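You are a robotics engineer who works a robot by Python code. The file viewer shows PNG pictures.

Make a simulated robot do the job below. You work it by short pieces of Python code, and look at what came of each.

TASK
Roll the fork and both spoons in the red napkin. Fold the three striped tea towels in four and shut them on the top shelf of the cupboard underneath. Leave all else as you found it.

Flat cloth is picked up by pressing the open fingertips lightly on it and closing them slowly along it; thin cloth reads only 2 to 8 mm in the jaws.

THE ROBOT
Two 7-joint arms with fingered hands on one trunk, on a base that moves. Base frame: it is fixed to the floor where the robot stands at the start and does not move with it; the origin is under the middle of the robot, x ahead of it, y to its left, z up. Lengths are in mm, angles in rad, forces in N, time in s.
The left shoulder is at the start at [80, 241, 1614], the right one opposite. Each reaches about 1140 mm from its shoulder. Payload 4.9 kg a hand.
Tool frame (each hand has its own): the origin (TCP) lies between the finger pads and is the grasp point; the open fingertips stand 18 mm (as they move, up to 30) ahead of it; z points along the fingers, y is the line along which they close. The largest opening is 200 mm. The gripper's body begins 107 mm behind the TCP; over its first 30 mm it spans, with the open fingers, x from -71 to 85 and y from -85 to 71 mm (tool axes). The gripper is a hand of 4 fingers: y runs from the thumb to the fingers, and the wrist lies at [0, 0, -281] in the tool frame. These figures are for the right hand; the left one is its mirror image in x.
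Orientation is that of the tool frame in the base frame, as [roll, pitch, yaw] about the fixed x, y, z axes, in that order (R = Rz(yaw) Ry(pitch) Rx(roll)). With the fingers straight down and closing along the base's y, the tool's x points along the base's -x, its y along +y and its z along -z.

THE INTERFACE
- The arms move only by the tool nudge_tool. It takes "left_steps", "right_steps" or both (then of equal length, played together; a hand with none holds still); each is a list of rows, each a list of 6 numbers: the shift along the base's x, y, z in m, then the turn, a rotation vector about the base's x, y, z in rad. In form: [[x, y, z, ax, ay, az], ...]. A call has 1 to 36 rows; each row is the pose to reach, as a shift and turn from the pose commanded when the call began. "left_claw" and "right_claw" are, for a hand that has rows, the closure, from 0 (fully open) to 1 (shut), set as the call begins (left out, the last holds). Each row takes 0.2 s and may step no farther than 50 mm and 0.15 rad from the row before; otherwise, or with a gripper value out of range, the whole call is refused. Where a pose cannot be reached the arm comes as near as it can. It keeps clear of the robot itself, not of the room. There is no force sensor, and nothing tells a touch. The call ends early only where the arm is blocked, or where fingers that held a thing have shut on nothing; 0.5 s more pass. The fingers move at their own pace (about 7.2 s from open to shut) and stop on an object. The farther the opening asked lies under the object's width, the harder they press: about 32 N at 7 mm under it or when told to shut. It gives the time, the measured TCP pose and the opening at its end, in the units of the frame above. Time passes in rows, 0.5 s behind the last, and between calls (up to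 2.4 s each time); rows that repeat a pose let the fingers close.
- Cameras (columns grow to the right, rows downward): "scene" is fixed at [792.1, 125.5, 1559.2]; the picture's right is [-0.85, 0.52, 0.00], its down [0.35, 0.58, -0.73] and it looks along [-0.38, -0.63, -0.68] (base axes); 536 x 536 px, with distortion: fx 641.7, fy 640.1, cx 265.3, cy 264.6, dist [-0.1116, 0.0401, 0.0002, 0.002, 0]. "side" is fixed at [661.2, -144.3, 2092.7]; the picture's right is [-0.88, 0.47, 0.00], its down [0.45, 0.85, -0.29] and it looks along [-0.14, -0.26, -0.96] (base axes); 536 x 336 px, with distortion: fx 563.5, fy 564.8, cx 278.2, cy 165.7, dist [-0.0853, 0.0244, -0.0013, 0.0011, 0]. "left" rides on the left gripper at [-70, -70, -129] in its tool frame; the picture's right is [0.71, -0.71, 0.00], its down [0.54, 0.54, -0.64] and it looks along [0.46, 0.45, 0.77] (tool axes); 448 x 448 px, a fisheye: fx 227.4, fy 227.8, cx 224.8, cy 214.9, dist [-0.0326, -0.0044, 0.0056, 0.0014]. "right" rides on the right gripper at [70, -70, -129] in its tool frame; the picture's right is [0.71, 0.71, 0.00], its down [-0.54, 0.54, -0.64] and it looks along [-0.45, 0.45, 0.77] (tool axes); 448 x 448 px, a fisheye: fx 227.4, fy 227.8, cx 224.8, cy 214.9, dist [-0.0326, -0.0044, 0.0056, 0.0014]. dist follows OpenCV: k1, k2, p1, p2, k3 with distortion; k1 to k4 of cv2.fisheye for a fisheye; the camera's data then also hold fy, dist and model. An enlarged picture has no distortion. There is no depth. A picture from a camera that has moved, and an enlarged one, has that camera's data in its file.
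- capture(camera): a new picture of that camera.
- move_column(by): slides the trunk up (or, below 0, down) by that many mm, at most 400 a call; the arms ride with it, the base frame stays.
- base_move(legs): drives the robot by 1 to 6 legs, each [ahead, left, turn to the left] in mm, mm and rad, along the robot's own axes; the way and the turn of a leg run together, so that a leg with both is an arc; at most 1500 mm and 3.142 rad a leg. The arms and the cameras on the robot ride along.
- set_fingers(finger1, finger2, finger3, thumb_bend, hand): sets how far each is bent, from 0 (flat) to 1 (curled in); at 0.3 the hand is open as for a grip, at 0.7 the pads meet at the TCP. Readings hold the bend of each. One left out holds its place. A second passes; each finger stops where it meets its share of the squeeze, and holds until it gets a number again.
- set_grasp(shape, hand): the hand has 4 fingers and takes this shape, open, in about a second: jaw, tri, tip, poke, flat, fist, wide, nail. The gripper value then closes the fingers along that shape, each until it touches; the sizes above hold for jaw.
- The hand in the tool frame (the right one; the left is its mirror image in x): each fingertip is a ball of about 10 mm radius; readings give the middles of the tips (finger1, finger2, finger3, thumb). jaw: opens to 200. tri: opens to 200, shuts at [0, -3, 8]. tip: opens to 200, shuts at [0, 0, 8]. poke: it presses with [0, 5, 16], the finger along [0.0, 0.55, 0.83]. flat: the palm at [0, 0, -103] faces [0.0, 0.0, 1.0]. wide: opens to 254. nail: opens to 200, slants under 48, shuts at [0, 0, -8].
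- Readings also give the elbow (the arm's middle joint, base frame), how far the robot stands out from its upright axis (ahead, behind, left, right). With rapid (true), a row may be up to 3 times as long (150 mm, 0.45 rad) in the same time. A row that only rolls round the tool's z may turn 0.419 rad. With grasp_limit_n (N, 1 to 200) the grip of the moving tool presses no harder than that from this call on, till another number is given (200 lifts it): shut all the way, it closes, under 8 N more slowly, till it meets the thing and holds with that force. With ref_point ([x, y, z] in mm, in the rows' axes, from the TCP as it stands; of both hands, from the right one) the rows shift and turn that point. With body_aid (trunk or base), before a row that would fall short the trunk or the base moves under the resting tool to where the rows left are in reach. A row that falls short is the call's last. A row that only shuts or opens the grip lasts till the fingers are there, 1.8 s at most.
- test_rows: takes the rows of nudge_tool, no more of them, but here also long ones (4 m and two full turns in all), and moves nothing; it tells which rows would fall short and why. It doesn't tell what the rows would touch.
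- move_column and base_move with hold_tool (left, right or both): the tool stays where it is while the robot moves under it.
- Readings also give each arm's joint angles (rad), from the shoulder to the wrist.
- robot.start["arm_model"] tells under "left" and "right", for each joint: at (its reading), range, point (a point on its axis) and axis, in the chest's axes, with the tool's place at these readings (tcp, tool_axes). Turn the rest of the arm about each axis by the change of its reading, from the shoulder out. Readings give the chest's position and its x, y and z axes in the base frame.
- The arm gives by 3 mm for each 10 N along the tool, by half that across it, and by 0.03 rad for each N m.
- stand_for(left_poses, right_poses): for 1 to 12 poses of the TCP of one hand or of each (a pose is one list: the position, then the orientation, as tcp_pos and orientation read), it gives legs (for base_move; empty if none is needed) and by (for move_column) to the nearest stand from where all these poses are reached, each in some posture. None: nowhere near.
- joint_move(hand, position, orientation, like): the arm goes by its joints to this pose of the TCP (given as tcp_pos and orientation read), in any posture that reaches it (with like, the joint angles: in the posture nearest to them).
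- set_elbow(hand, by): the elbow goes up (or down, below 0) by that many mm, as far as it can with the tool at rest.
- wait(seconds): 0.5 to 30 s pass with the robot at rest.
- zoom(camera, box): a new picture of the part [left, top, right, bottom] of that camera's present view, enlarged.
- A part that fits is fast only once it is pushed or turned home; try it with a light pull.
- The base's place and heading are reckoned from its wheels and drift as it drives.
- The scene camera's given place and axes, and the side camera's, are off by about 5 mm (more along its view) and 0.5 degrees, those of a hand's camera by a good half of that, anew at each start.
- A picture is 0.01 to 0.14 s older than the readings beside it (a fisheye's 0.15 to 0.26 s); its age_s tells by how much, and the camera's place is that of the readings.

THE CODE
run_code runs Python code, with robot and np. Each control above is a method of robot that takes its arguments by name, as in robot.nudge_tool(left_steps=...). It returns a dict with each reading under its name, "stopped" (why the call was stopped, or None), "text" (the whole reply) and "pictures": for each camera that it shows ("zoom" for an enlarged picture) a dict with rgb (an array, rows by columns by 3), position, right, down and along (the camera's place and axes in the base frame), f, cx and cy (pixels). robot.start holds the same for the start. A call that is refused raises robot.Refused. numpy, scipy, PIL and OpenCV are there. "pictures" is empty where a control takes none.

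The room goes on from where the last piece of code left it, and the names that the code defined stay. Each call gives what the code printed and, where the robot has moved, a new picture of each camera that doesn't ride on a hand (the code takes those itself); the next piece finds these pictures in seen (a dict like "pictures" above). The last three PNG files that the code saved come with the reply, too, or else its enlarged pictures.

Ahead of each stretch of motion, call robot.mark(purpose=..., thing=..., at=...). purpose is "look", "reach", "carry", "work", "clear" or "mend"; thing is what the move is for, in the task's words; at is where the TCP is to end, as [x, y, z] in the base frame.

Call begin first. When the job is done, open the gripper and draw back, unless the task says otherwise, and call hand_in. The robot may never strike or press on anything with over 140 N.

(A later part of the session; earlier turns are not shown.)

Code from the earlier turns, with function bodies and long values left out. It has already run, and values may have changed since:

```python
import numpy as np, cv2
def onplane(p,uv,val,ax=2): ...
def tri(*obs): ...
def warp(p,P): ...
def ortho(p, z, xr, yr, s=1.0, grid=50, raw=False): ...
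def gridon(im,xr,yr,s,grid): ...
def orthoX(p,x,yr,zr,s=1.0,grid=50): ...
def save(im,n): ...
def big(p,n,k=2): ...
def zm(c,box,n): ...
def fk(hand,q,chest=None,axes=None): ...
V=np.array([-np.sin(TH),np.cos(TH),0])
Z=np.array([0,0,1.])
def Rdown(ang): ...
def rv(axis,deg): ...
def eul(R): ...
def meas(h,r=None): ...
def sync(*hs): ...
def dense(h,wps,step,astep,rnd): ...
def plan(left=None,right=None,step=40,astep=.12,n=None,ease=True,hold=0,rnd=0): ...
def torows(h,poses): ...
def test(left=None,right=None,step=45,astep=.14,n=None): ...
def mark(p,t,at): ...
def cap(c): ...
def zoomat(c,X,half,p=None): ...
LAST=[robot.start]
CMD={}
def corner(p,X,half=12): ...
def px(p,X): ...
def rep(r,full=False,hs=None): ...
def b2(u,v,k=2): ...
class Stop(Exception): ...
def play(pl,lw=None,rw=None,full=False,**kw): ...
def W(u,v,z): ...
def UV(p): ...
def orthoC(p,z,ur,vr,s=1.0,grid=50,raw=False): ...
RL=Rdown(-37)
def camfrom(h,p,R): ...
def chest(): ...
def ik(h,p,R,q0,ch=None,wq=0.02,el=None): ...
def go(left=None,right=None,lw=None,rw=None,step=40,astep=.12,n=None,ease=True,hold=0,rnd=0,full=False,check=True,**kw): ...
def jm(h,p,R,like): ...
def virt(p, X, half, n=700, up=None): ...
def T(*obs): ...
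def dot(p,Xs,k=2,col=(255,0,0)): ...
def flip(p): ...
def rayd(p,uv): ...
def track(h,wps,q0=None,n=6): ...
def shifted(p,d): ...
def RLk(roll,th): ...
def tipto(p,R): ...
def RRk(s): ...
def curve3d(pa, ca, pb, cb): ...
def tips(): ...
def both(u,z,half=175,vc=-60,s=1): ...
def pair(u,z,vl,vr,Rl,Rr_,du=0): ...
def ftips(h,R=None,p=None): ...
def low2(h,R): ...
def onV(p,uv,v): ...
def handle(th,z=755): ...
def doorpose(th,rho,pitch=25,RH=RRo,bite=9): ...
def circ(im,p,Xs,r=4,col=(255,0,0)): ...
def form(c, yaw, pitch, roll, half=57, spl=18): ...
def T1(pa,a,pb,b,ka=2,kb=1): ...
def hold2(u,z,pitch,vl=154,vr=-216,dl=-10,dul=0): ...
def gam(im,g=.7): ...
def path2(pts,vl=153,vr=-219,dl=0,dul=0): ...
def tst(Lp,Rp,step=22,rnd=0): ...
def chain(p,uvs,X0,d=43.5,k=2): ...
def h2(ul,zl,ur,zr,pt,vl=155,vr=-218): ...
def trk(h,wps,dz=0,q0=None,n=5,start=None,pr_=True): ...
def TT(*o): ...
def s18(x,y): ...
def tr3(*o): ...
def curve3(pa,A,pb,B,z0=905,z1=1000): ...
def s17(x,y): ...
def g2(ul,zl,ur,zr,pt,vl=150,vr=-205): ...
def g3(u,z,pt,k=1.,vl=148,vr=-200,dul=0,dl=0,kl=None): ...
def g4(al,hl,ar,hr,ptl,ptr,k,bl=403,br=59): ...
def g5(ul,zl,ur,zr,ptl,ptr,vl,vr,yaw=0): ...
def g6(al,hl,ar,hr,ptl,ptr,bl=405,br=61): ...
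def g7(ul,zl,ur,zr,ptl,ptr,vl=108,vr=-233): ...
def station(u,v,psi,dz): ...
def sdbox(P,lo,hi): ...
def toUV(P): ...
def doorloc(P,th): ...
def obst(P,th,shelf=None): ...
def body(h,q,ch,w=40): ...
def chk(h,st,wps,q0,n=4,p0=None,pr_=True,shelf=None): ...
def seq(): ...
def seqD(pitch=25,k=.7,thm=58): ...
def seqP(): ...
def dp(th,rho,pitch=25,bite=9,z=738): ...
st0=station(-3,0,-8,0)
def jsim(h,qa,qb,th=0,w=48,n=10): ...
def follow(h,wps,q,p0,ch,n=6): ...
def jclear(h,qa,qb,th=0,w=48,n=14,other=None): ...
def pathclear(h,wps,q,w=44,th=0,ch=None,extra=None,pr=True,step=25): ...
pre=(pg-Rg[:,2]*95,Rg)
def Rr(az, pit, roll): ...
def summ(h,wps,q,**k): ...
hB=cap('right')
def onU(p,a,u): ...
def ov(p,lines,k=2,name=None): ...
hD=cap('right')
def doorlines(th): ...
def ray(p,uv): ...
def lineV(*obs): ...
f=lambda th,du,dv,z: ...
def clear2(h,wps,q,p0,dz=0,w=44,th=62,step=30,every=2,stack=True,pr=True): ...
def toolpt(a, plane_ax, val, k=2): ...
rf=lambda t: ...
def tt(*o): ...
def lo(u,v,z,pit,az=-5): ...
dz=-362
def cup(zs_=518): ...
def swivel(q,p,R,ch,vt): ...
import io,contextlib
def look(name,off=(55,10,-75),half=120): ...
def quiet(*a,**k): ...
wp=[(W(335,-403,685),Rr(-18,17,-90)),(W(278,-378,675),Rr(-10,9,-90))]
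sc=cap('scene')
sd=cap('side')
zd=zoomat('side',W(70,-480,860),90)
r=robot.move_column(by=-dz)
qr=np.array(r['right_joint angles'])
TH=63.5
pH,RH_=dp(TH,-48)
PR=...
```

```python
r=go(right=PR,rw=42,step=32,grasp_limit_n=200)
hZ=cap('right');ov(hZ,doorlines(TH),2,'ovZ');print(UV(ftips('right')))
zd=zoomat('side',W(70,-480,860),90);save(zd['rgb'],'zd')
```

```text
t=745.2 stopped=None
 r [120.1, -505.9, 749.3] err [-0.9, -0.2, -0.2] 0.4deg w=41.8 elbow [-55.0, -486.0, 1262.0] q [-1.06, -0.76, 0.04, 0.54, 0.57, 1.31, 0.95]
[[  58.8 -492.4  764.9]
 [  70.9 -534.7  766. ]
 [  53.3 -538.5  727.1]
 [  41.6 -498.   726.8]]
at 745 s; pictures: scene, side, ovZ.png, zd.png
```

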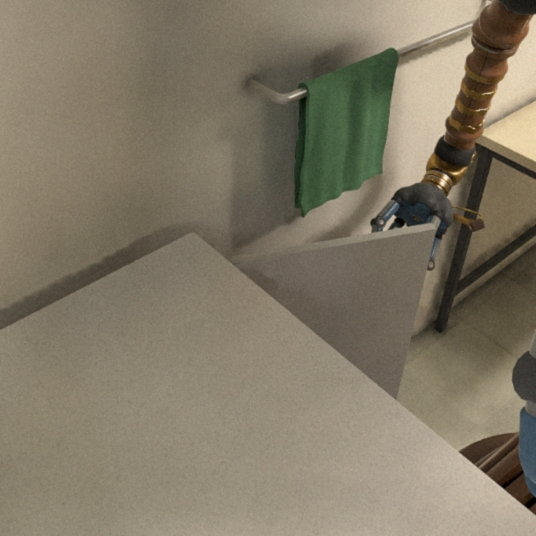

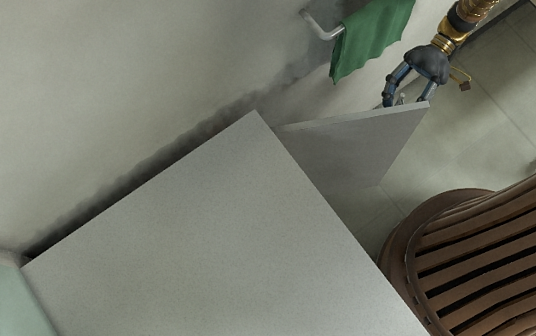

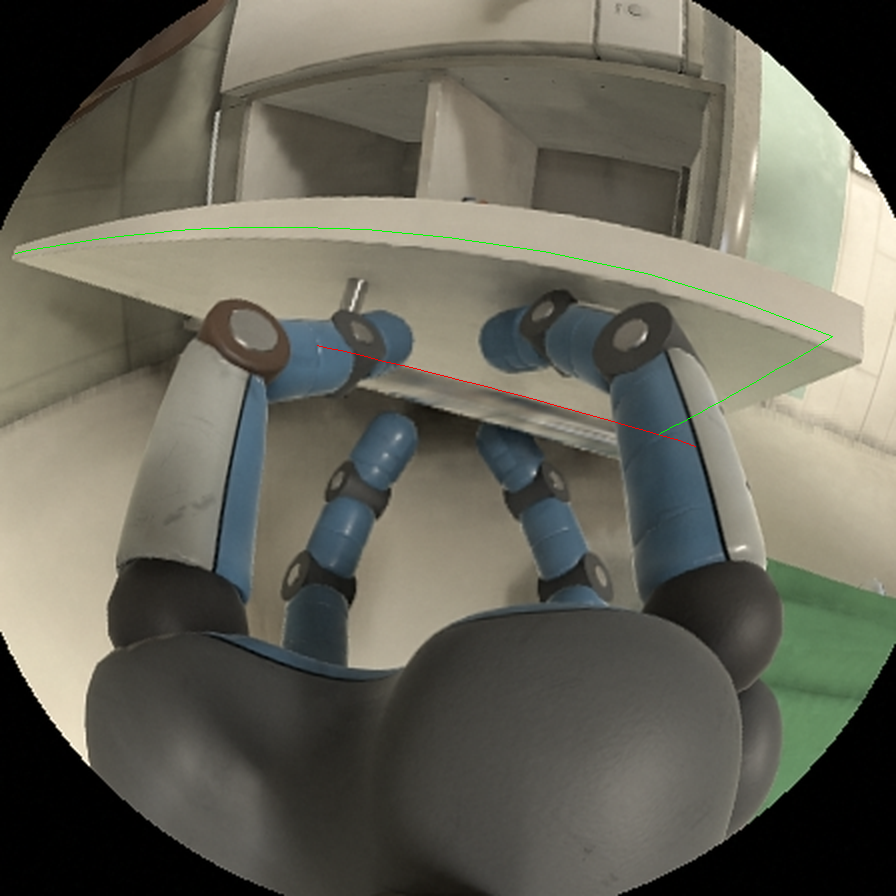

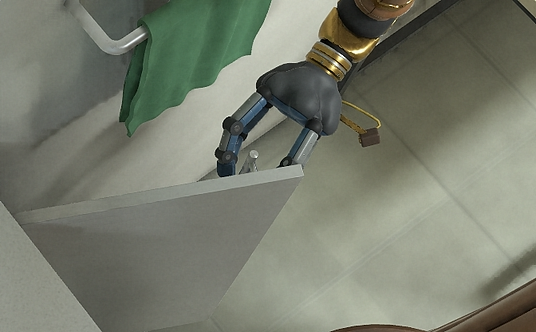

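```python
off=lambda t:W(-6,0,0)*t/63.5
def dq(t,bite=9):
    p,R=dp(t,-48*t/63.5,bite=bite);return (p+off(t),R)
r=go(right=[dq(TH),dq(TH)],rw=0,n=7,ease=False,full=True) if False else None
r=go(right=[dq(TH)],n=2)
r=go(right=[dq(TH)],rw=0,n=1,hold=1,check=False,full=True)
wp=[dq(t) for t in np.linspace(TH,3,21)[1:]]
mark('work','cupboard door',dq(0,21)[0])
r=go(right=wp,step=22,full=True)
h1=cap('right');ov(h1,doorlines(3),2,'ov1')
```

```text
t=746.0 stopped=None
 r [139.3, -495.1, 734.6] err [-0.6, 0.6, 0.8] 0.4deg w=42.0 elbow [-38.0, -470.0, 1245.0] q [-1.09, -0.7, 0.05, 0.46, 0.57, 1.31, 0.96]
t=748.7 stopped=None
 r [139.2, -495.5, 733.5] err [-0.7, 0.2, -0.3] 0.3deg w=9.4 elbow [-36.0, -468.0, 1244.0] q [-1.09, -0.7, 0.05, 0.45, 0.57, 1.32, 0.96]
    tips [[8.4, -2.9, 8.7], [0.9, 11.2, 11.5], [-8.6, -2.4, 10.1], [-0.2, -21.5, 7.7]] bend [0.7, 0.68, 0.69, 0.65]
t=753.3 stopped=None
 r [407.6, -206.4, 734.3] err [3.4, -1.2, 0.5] 0.2deg w=9.0 elbow [-51.0, -350.0, 1198.0] q [-0.67, -0.48, 0.12, 1.17, 0.75, 0.52, 0.33]
    tips [[6.0, -4.3, 8.4], [1.0, 8.1, 8.7], [-7.6, -2.0, 8.8], [0.2, -13.4, 3.5]] bend [0.71, 0.7, 0.7, 0.66]
at 753 s; pictures: scene, side, ov1.png
```

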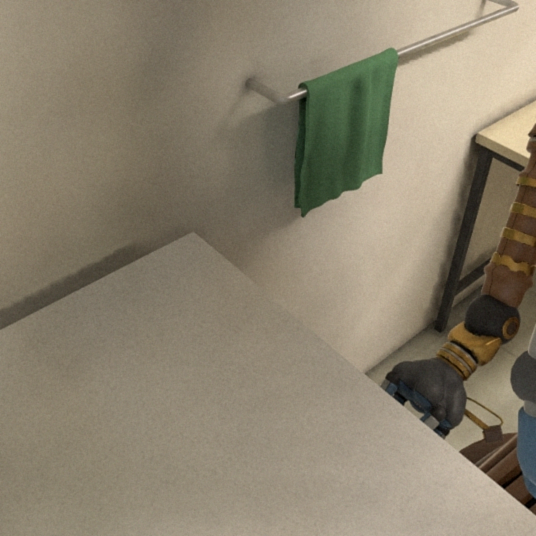

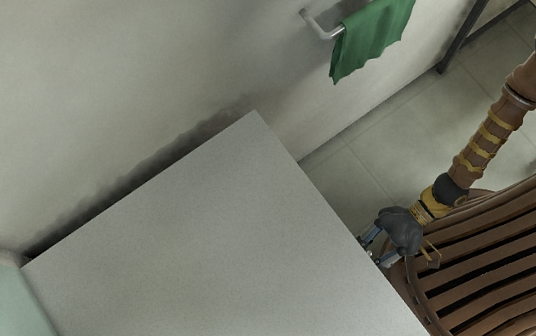

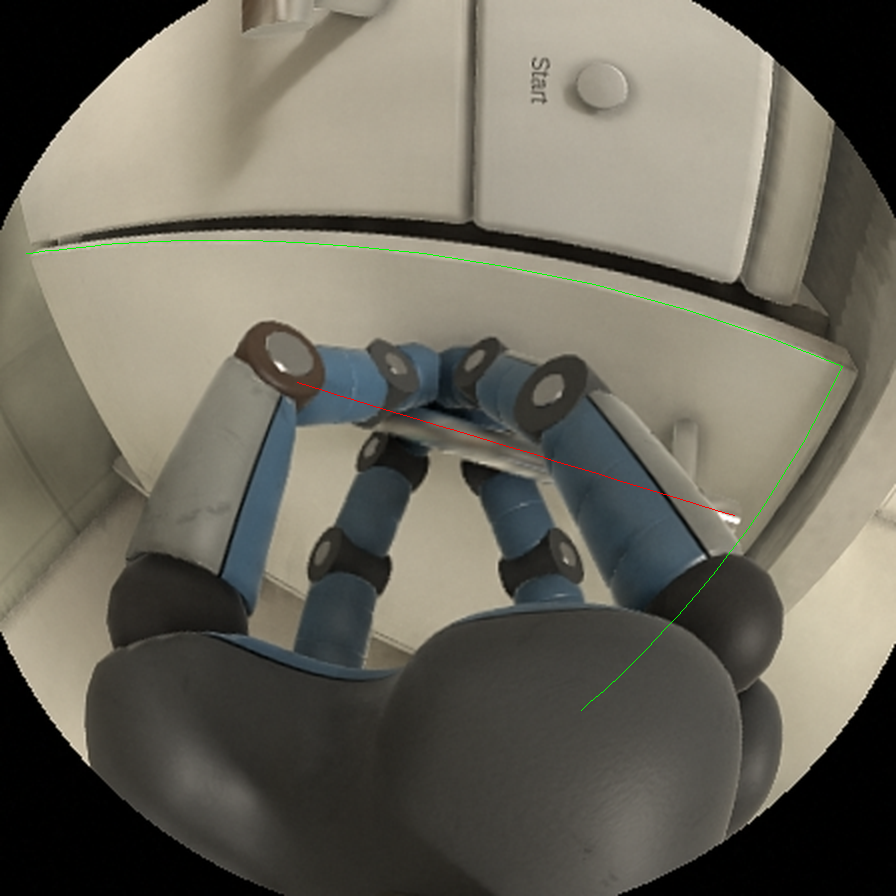

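```python
r=go(right=[dq(1.5),dq(0,11)],n=4,full=True)
h2=cap('right')
a=np.array(ov(hD,doorlines(0),2));b=np.array(ov(h2,doorlines(0),2))
save(np.vstack([a[150:520],b[150:520]]),'cmp')
```

```text
t=754.4 stopped=None
 r [427.0, -201.0, 734.0] err [1.1, -1.8, 1.1] 0.4deg w=9.0 elbow [-40.0, -341.0, 1193.0] q [-0.66, -0.45, 0.13, 1.15, 0.75, 0.5, 0.32]
    tips [[6.0, -4.3, 8.4], [1.0, 8.1, 8.7], [-7.2, -2.8, 8.9], [0.2, -13.4, 3.5]] bend [0.71, 0.7, 0.7, 0.66]
at 754 s; pictures: scene, side, cmp.png
```

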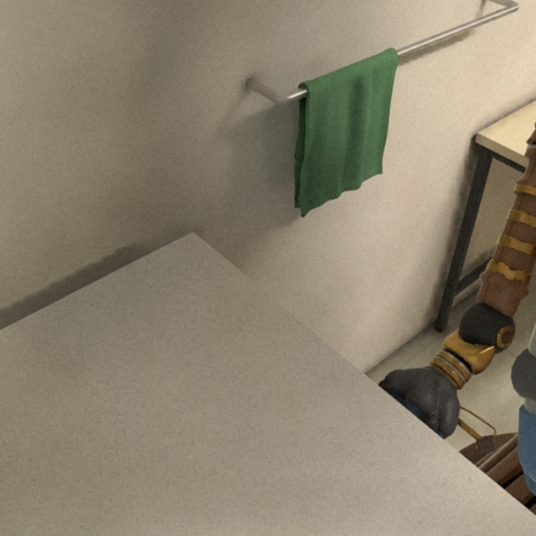

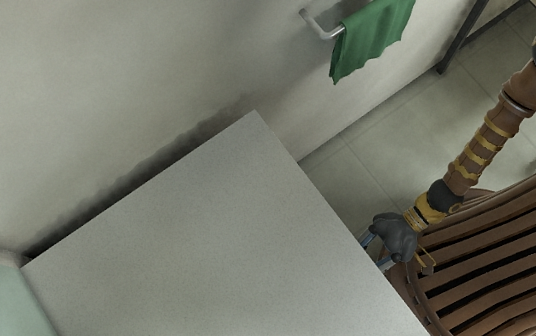

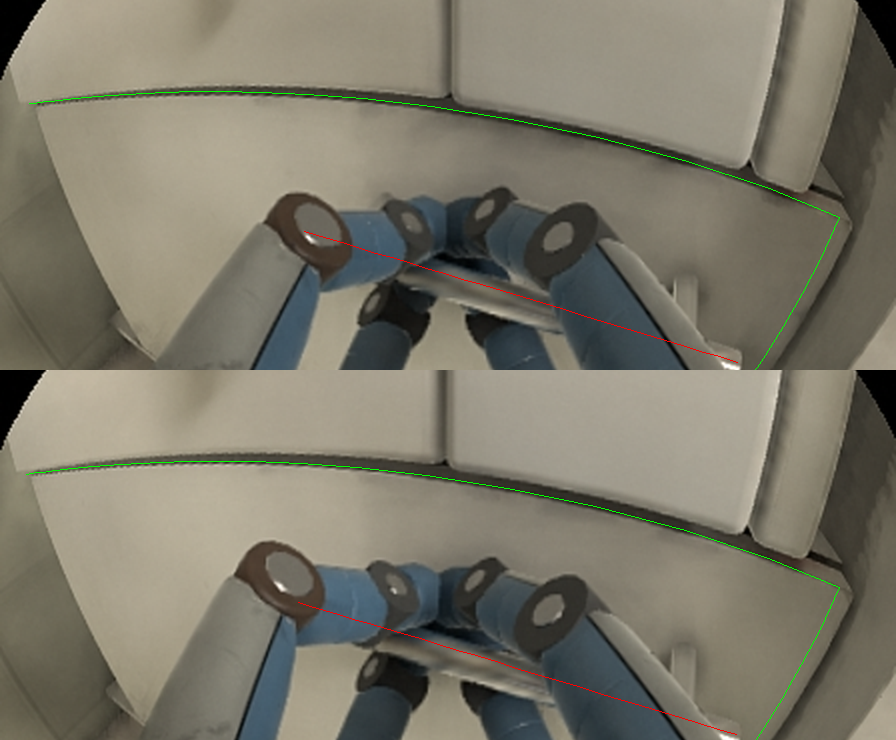

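```python
p0_,R0_=dq(0,8);p0_=p0_-V*1.0
mark('clear','cupboard door handle',pre[0])
r=go(right=[(p0_,R0_)],rw=47,n=7,ease=False)
r=go(right=[pre],step=25)
h3=cap('right')
a=np.array(ov(hB,doorlines(0),2));b=np.array(ov(h3,doorlines(0),2))
save(np.vstack([a[0:400],b[0:400]]),'cmp')
```

```text
t=756.9 stopped=None
 r [422.4, -200.6, 734.7] err [-0.6, -0.0, 0.4] 0.4deg w=46.8 elbow [-44.0, -342.0, 1194.0] q [-0.65, -0.46, 0.13, 1.16, 0.75, 0.5, 0.32]
t=758.5 stopped=None
 r [339.5, -213.4, 774.5] err [-0.3, -0.6, 0.5] 0.2deg w=47.7 elbow [-120.0, -370.0, 1233.0] q [-0.57, -0.65, 0.02, 1.37, 0.8, 0.52, 0.25]
at 758 s; pictures: scene, side, cmp.png
```

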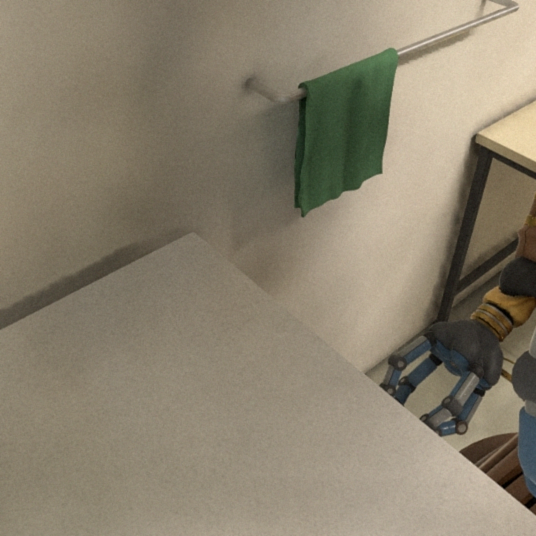

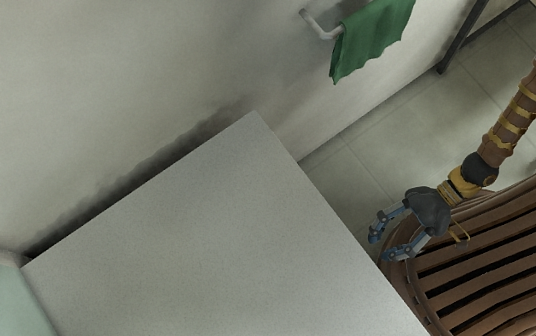

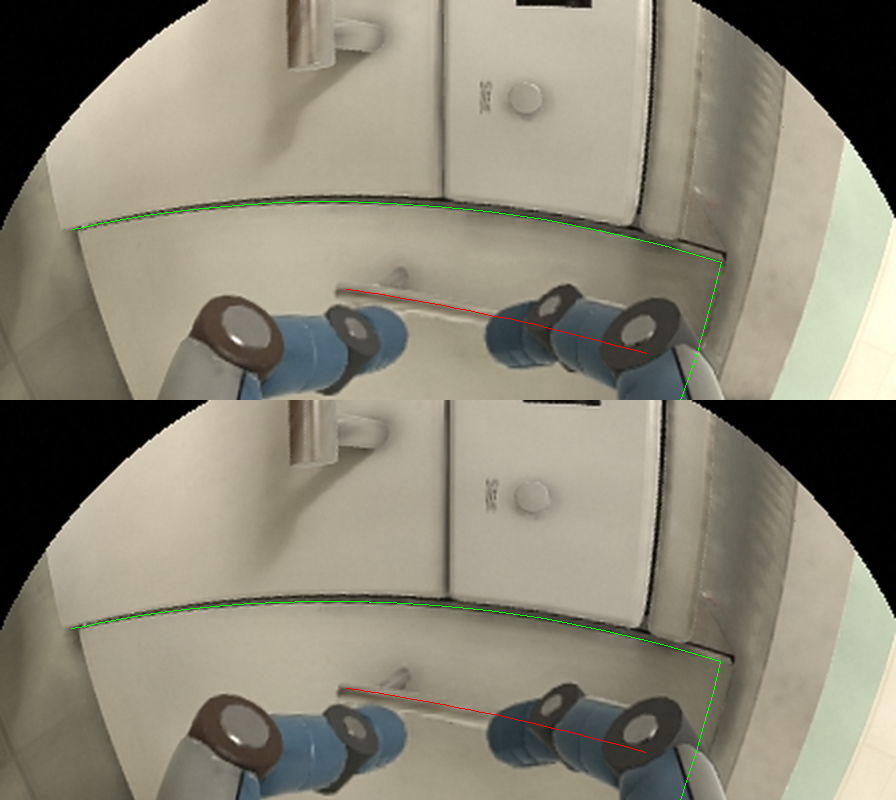

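```python
pLr=W(420,170,1110);RLr_=rv(V,-22)@RL
pRr=W(245,-310,815);RRr_=Rr(0,28,-90)
Lp=[(W(540,90,1270),rv(V,-45)@RL),(pLr,RLr_)];Rp=[(pRr,RRr_)]
print(tst(Lp,Rp,30))
ql=np.array(LAST[0]['left_joint angles'])
chk('left',st0,[(p,R,0,140) for p,R in Lp],ql,p0=CMD['left'])
mark('clear','red napkin roll and cupboard',pLr)
r=go(left=Lp,right=Rp,lw=140,rw=140,step=24,full=True)
lF=cap('left');big(lF,'lF')
vL=virt(lF,W(570,290,925),190,n=900);save(vL['rgb'],'vL')
```

```text
left hand would fall short: row 4, 5, 6, 7, 8, 9, 10, 11, 12, 13, 14 (row 4: joint 4 at its end (1 is at the shoulder); short by 14.0 mm and 0.017 rad; the last pose is in reach with the trunk moved by 50.0 mm; with body_aid the robot looks for a pla
0 [ 540   90 1270] th 0 q [-0.42 -0.09 -0.01  2.57 -0.42 -1.78 -0.45] e15/1 el [ 113  229 1163] trunk:44 top:307 dish:323
1 [ 420  170 1110] th 0 q [-0.57 -0.49  0.29  2.57 -0.04 -1.76 -0.33] e2/0 el [ -13  354 1198] trunk:94 top:201 dish:236
Traceback (most recent call last):
  File "code327", line 9, in <module>
    r=go(left=Lp,right=Rp,lw=140,rw=140,step=24,full=True)
  File "code85", line 22, in go
    if 'every row is in reach' not in t: raise Stop('not moved: '+t.split('\n')[0][:400])
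                                         ^^^^^^^^^^^^^^^^^^^^^^^^^^^^^^^^^^^^^^^^^^^^^^^^
Stop: not moved: left hand would fall short: row 5, 6, 7, 8, 9, 10, 11, 12, 13, 14, 15, 16, 17 (row 5: joint 4 at its end (1 is at the shoulder); short by 18.0 mm and 0.035 rad; the last pose is in reach with the trunk moved by 50.0 mm; with body_aid the robot looks for a place from which the rows are in reach)
at 758 s; pictures: scene, side
```

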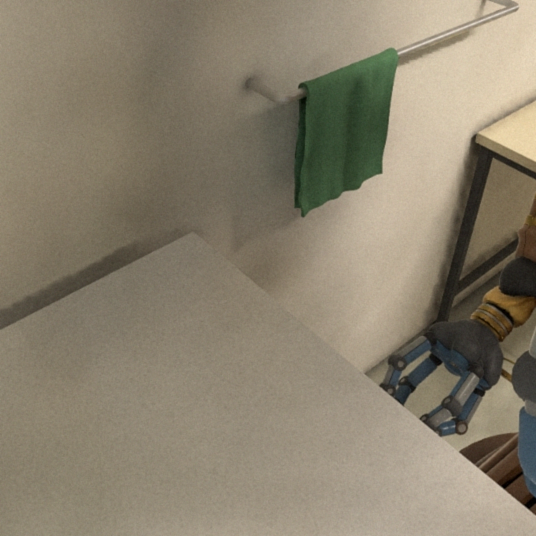

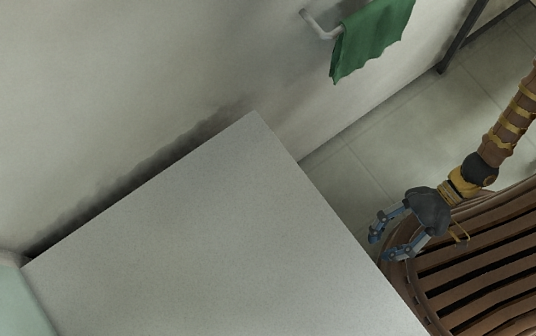

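```python
pLr=W(420,140,1075);RLr_=rv(V,-24)@RL
Lp=[(W(560,70,1210),rv(V,-44)@RL),(pLr,RLr_)]
t_=tst(Lp,Rp,24);print(t_)
chk('left',st0,[(p,R,0,140) for p,R in Lp],ql,p0=CMD['left'])
if 'every row' in t_:
    mark('clear','red napkin roll and cupboard',pLr)
    r=go(left=Lp,right=Rp,lw=140,rw=140,step=26,full=True)
    lF=cap('left');big(lF,'lF')
    vL=virt(lF,W(570,290,925),170,n=900);save(vL['rgb'],'vL')
```

```text
every row is in reach
0 [ 560   70 1210] th 0 q [-0.32 -0.17 -0.1   2.47 -0.39 -1.61 -0.4 ] e0/0 el [  80  242 1164] trunk:38 top:262 dish:301
1 [ 420  140 1075] th 0 q [-0.26 -0.5  -0.02  2.49 -0.18 -1.61 -0.41] e0/0 el [ -54  299 1200] trunk:42 top:166 dish:201
t=762.9 stopped=None
 l [396.8, 198.1, 1074.9] err [0.4, 1.0, -0.1] 0.3deg w=139.9 elbow [-97.0, 284.0, 1203.0] q [-0.25, -0.51, -0.02, 2.49, -0.17, -1.6, -0.43]
    tips [[-78.6, -0.4, 8.2], [0.0, 79.2, 8.2], [80.3, -0.4, 8.3], [-0.5, -80.5, 9.1]] bend [0.42, 0.42, 0.42, 0.43]
 r [285.6, -273.2, 815.3] err [-0.2, -0.3, 0.3] 0.3deg w=139.0 elbow [-175.0, -412.0, 1286.0] q [-0.58, -0.84, 0.07, 1.56, 0.8, 0.45, 0.28]
    tips [[78.9, 0.5, 7.9], [-0.4, 80.0, 7.4], [-79.5, -0.2, 7.8], [0.1, -78.6, 7.4]] bend [0.42, 0.42, 0.42, 0.43]
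at 763 s; pictures: scene, side, lF.png, vL.png
```

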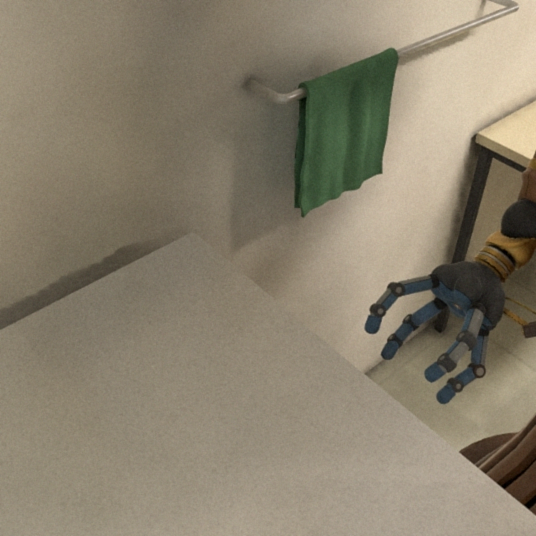

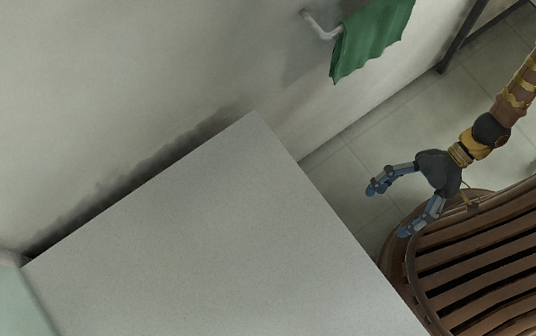

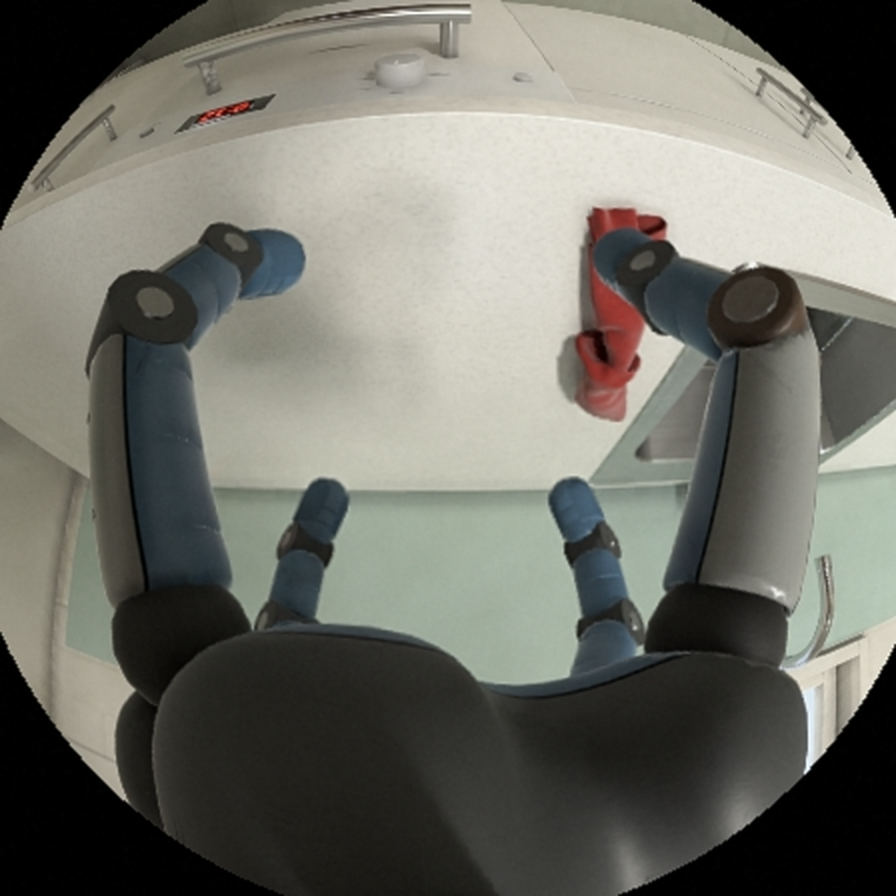

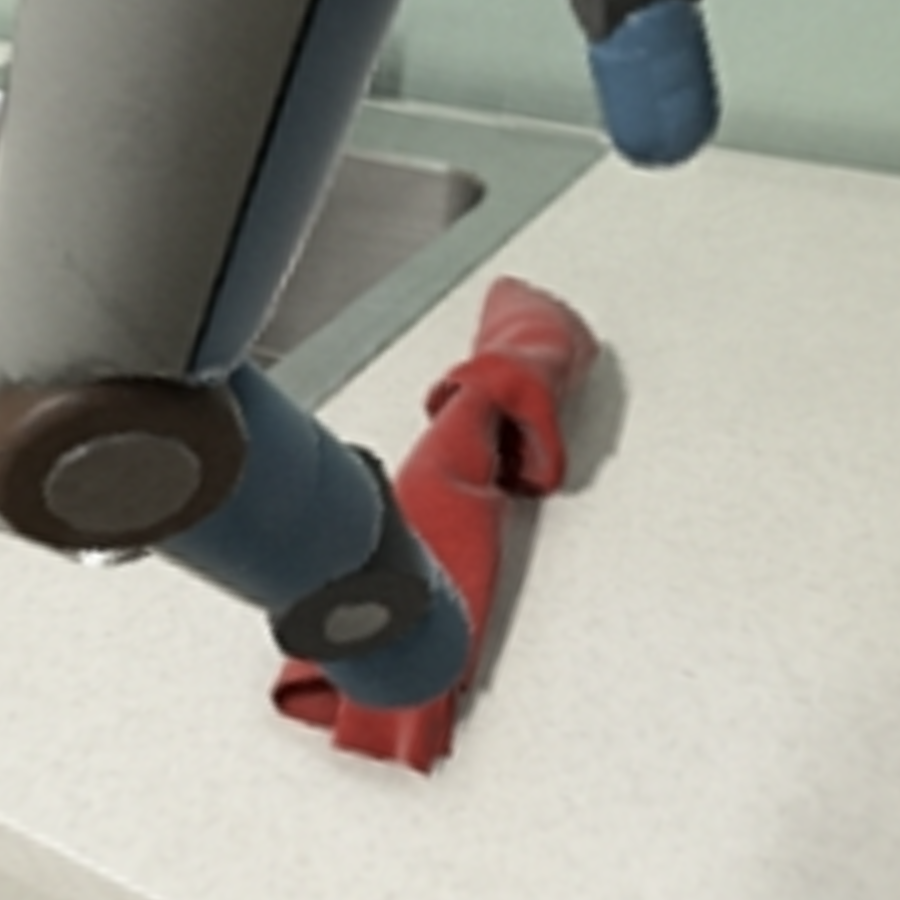

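```python
for a,z in [((430,775),913),((275,700),915),((500,278),925),((598,348),925),((560,480),925)]: print(UV(onplane(vL,a,z)).round())
o=orthoC(lF,925,(400,760),(150,420),2.5);save(o,'oRoll')
s0=robot.start['pictures']['scene']['rgb'];s1=cap('scene')['rgb'];save(np.hstack([s0,s1]),'before_after')
```

```text
[443. 232. 913.]
[444. 284. 915.]
[714. 336. 925.]
[670. 268. 925.]
[571. 246. 925.]
at 763 s; pictures: oRoll.png, before_after.png
```

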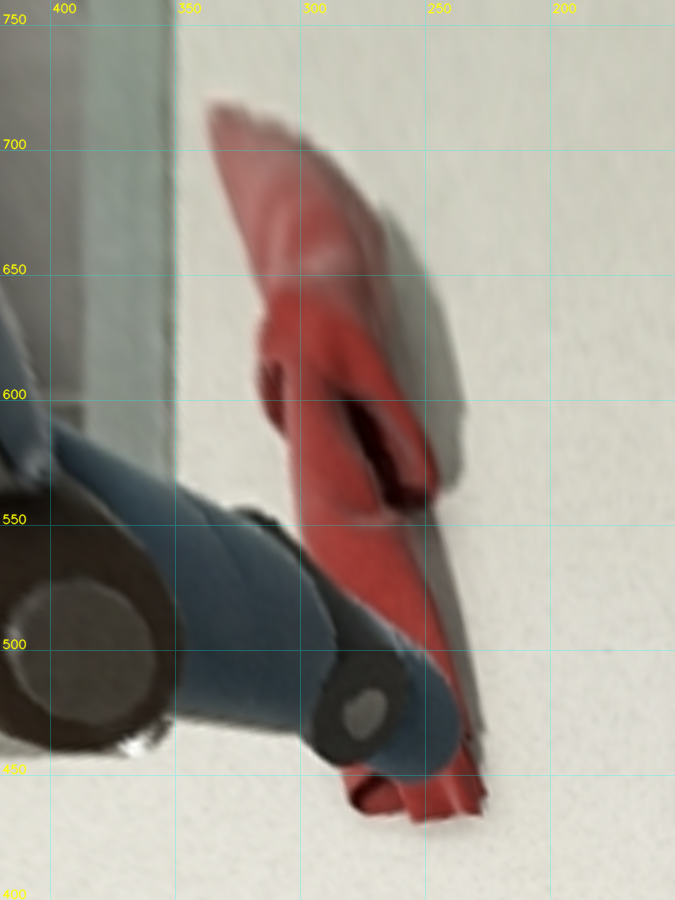

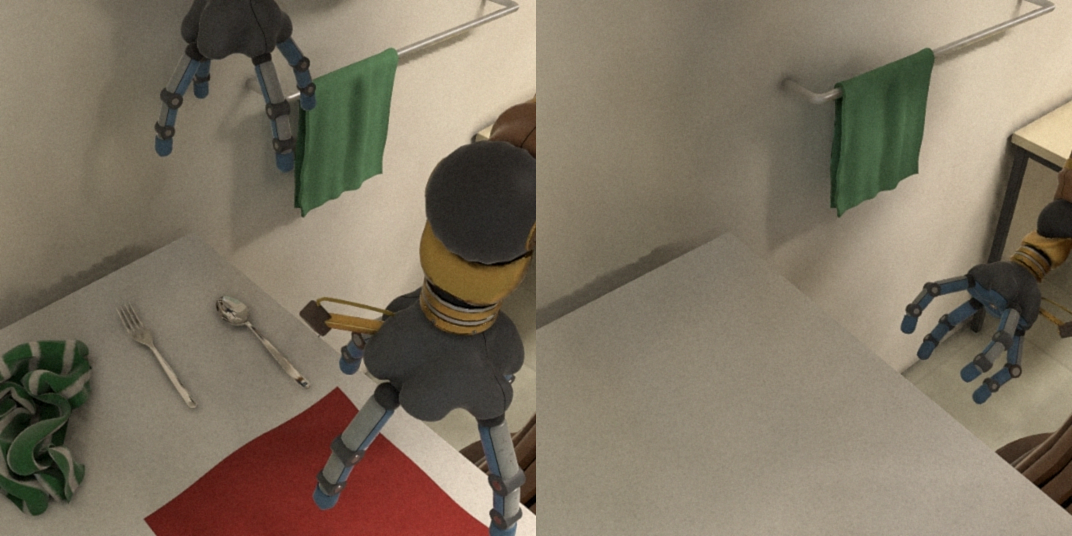

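Request:
hand_in()

```text
Handed in.
```

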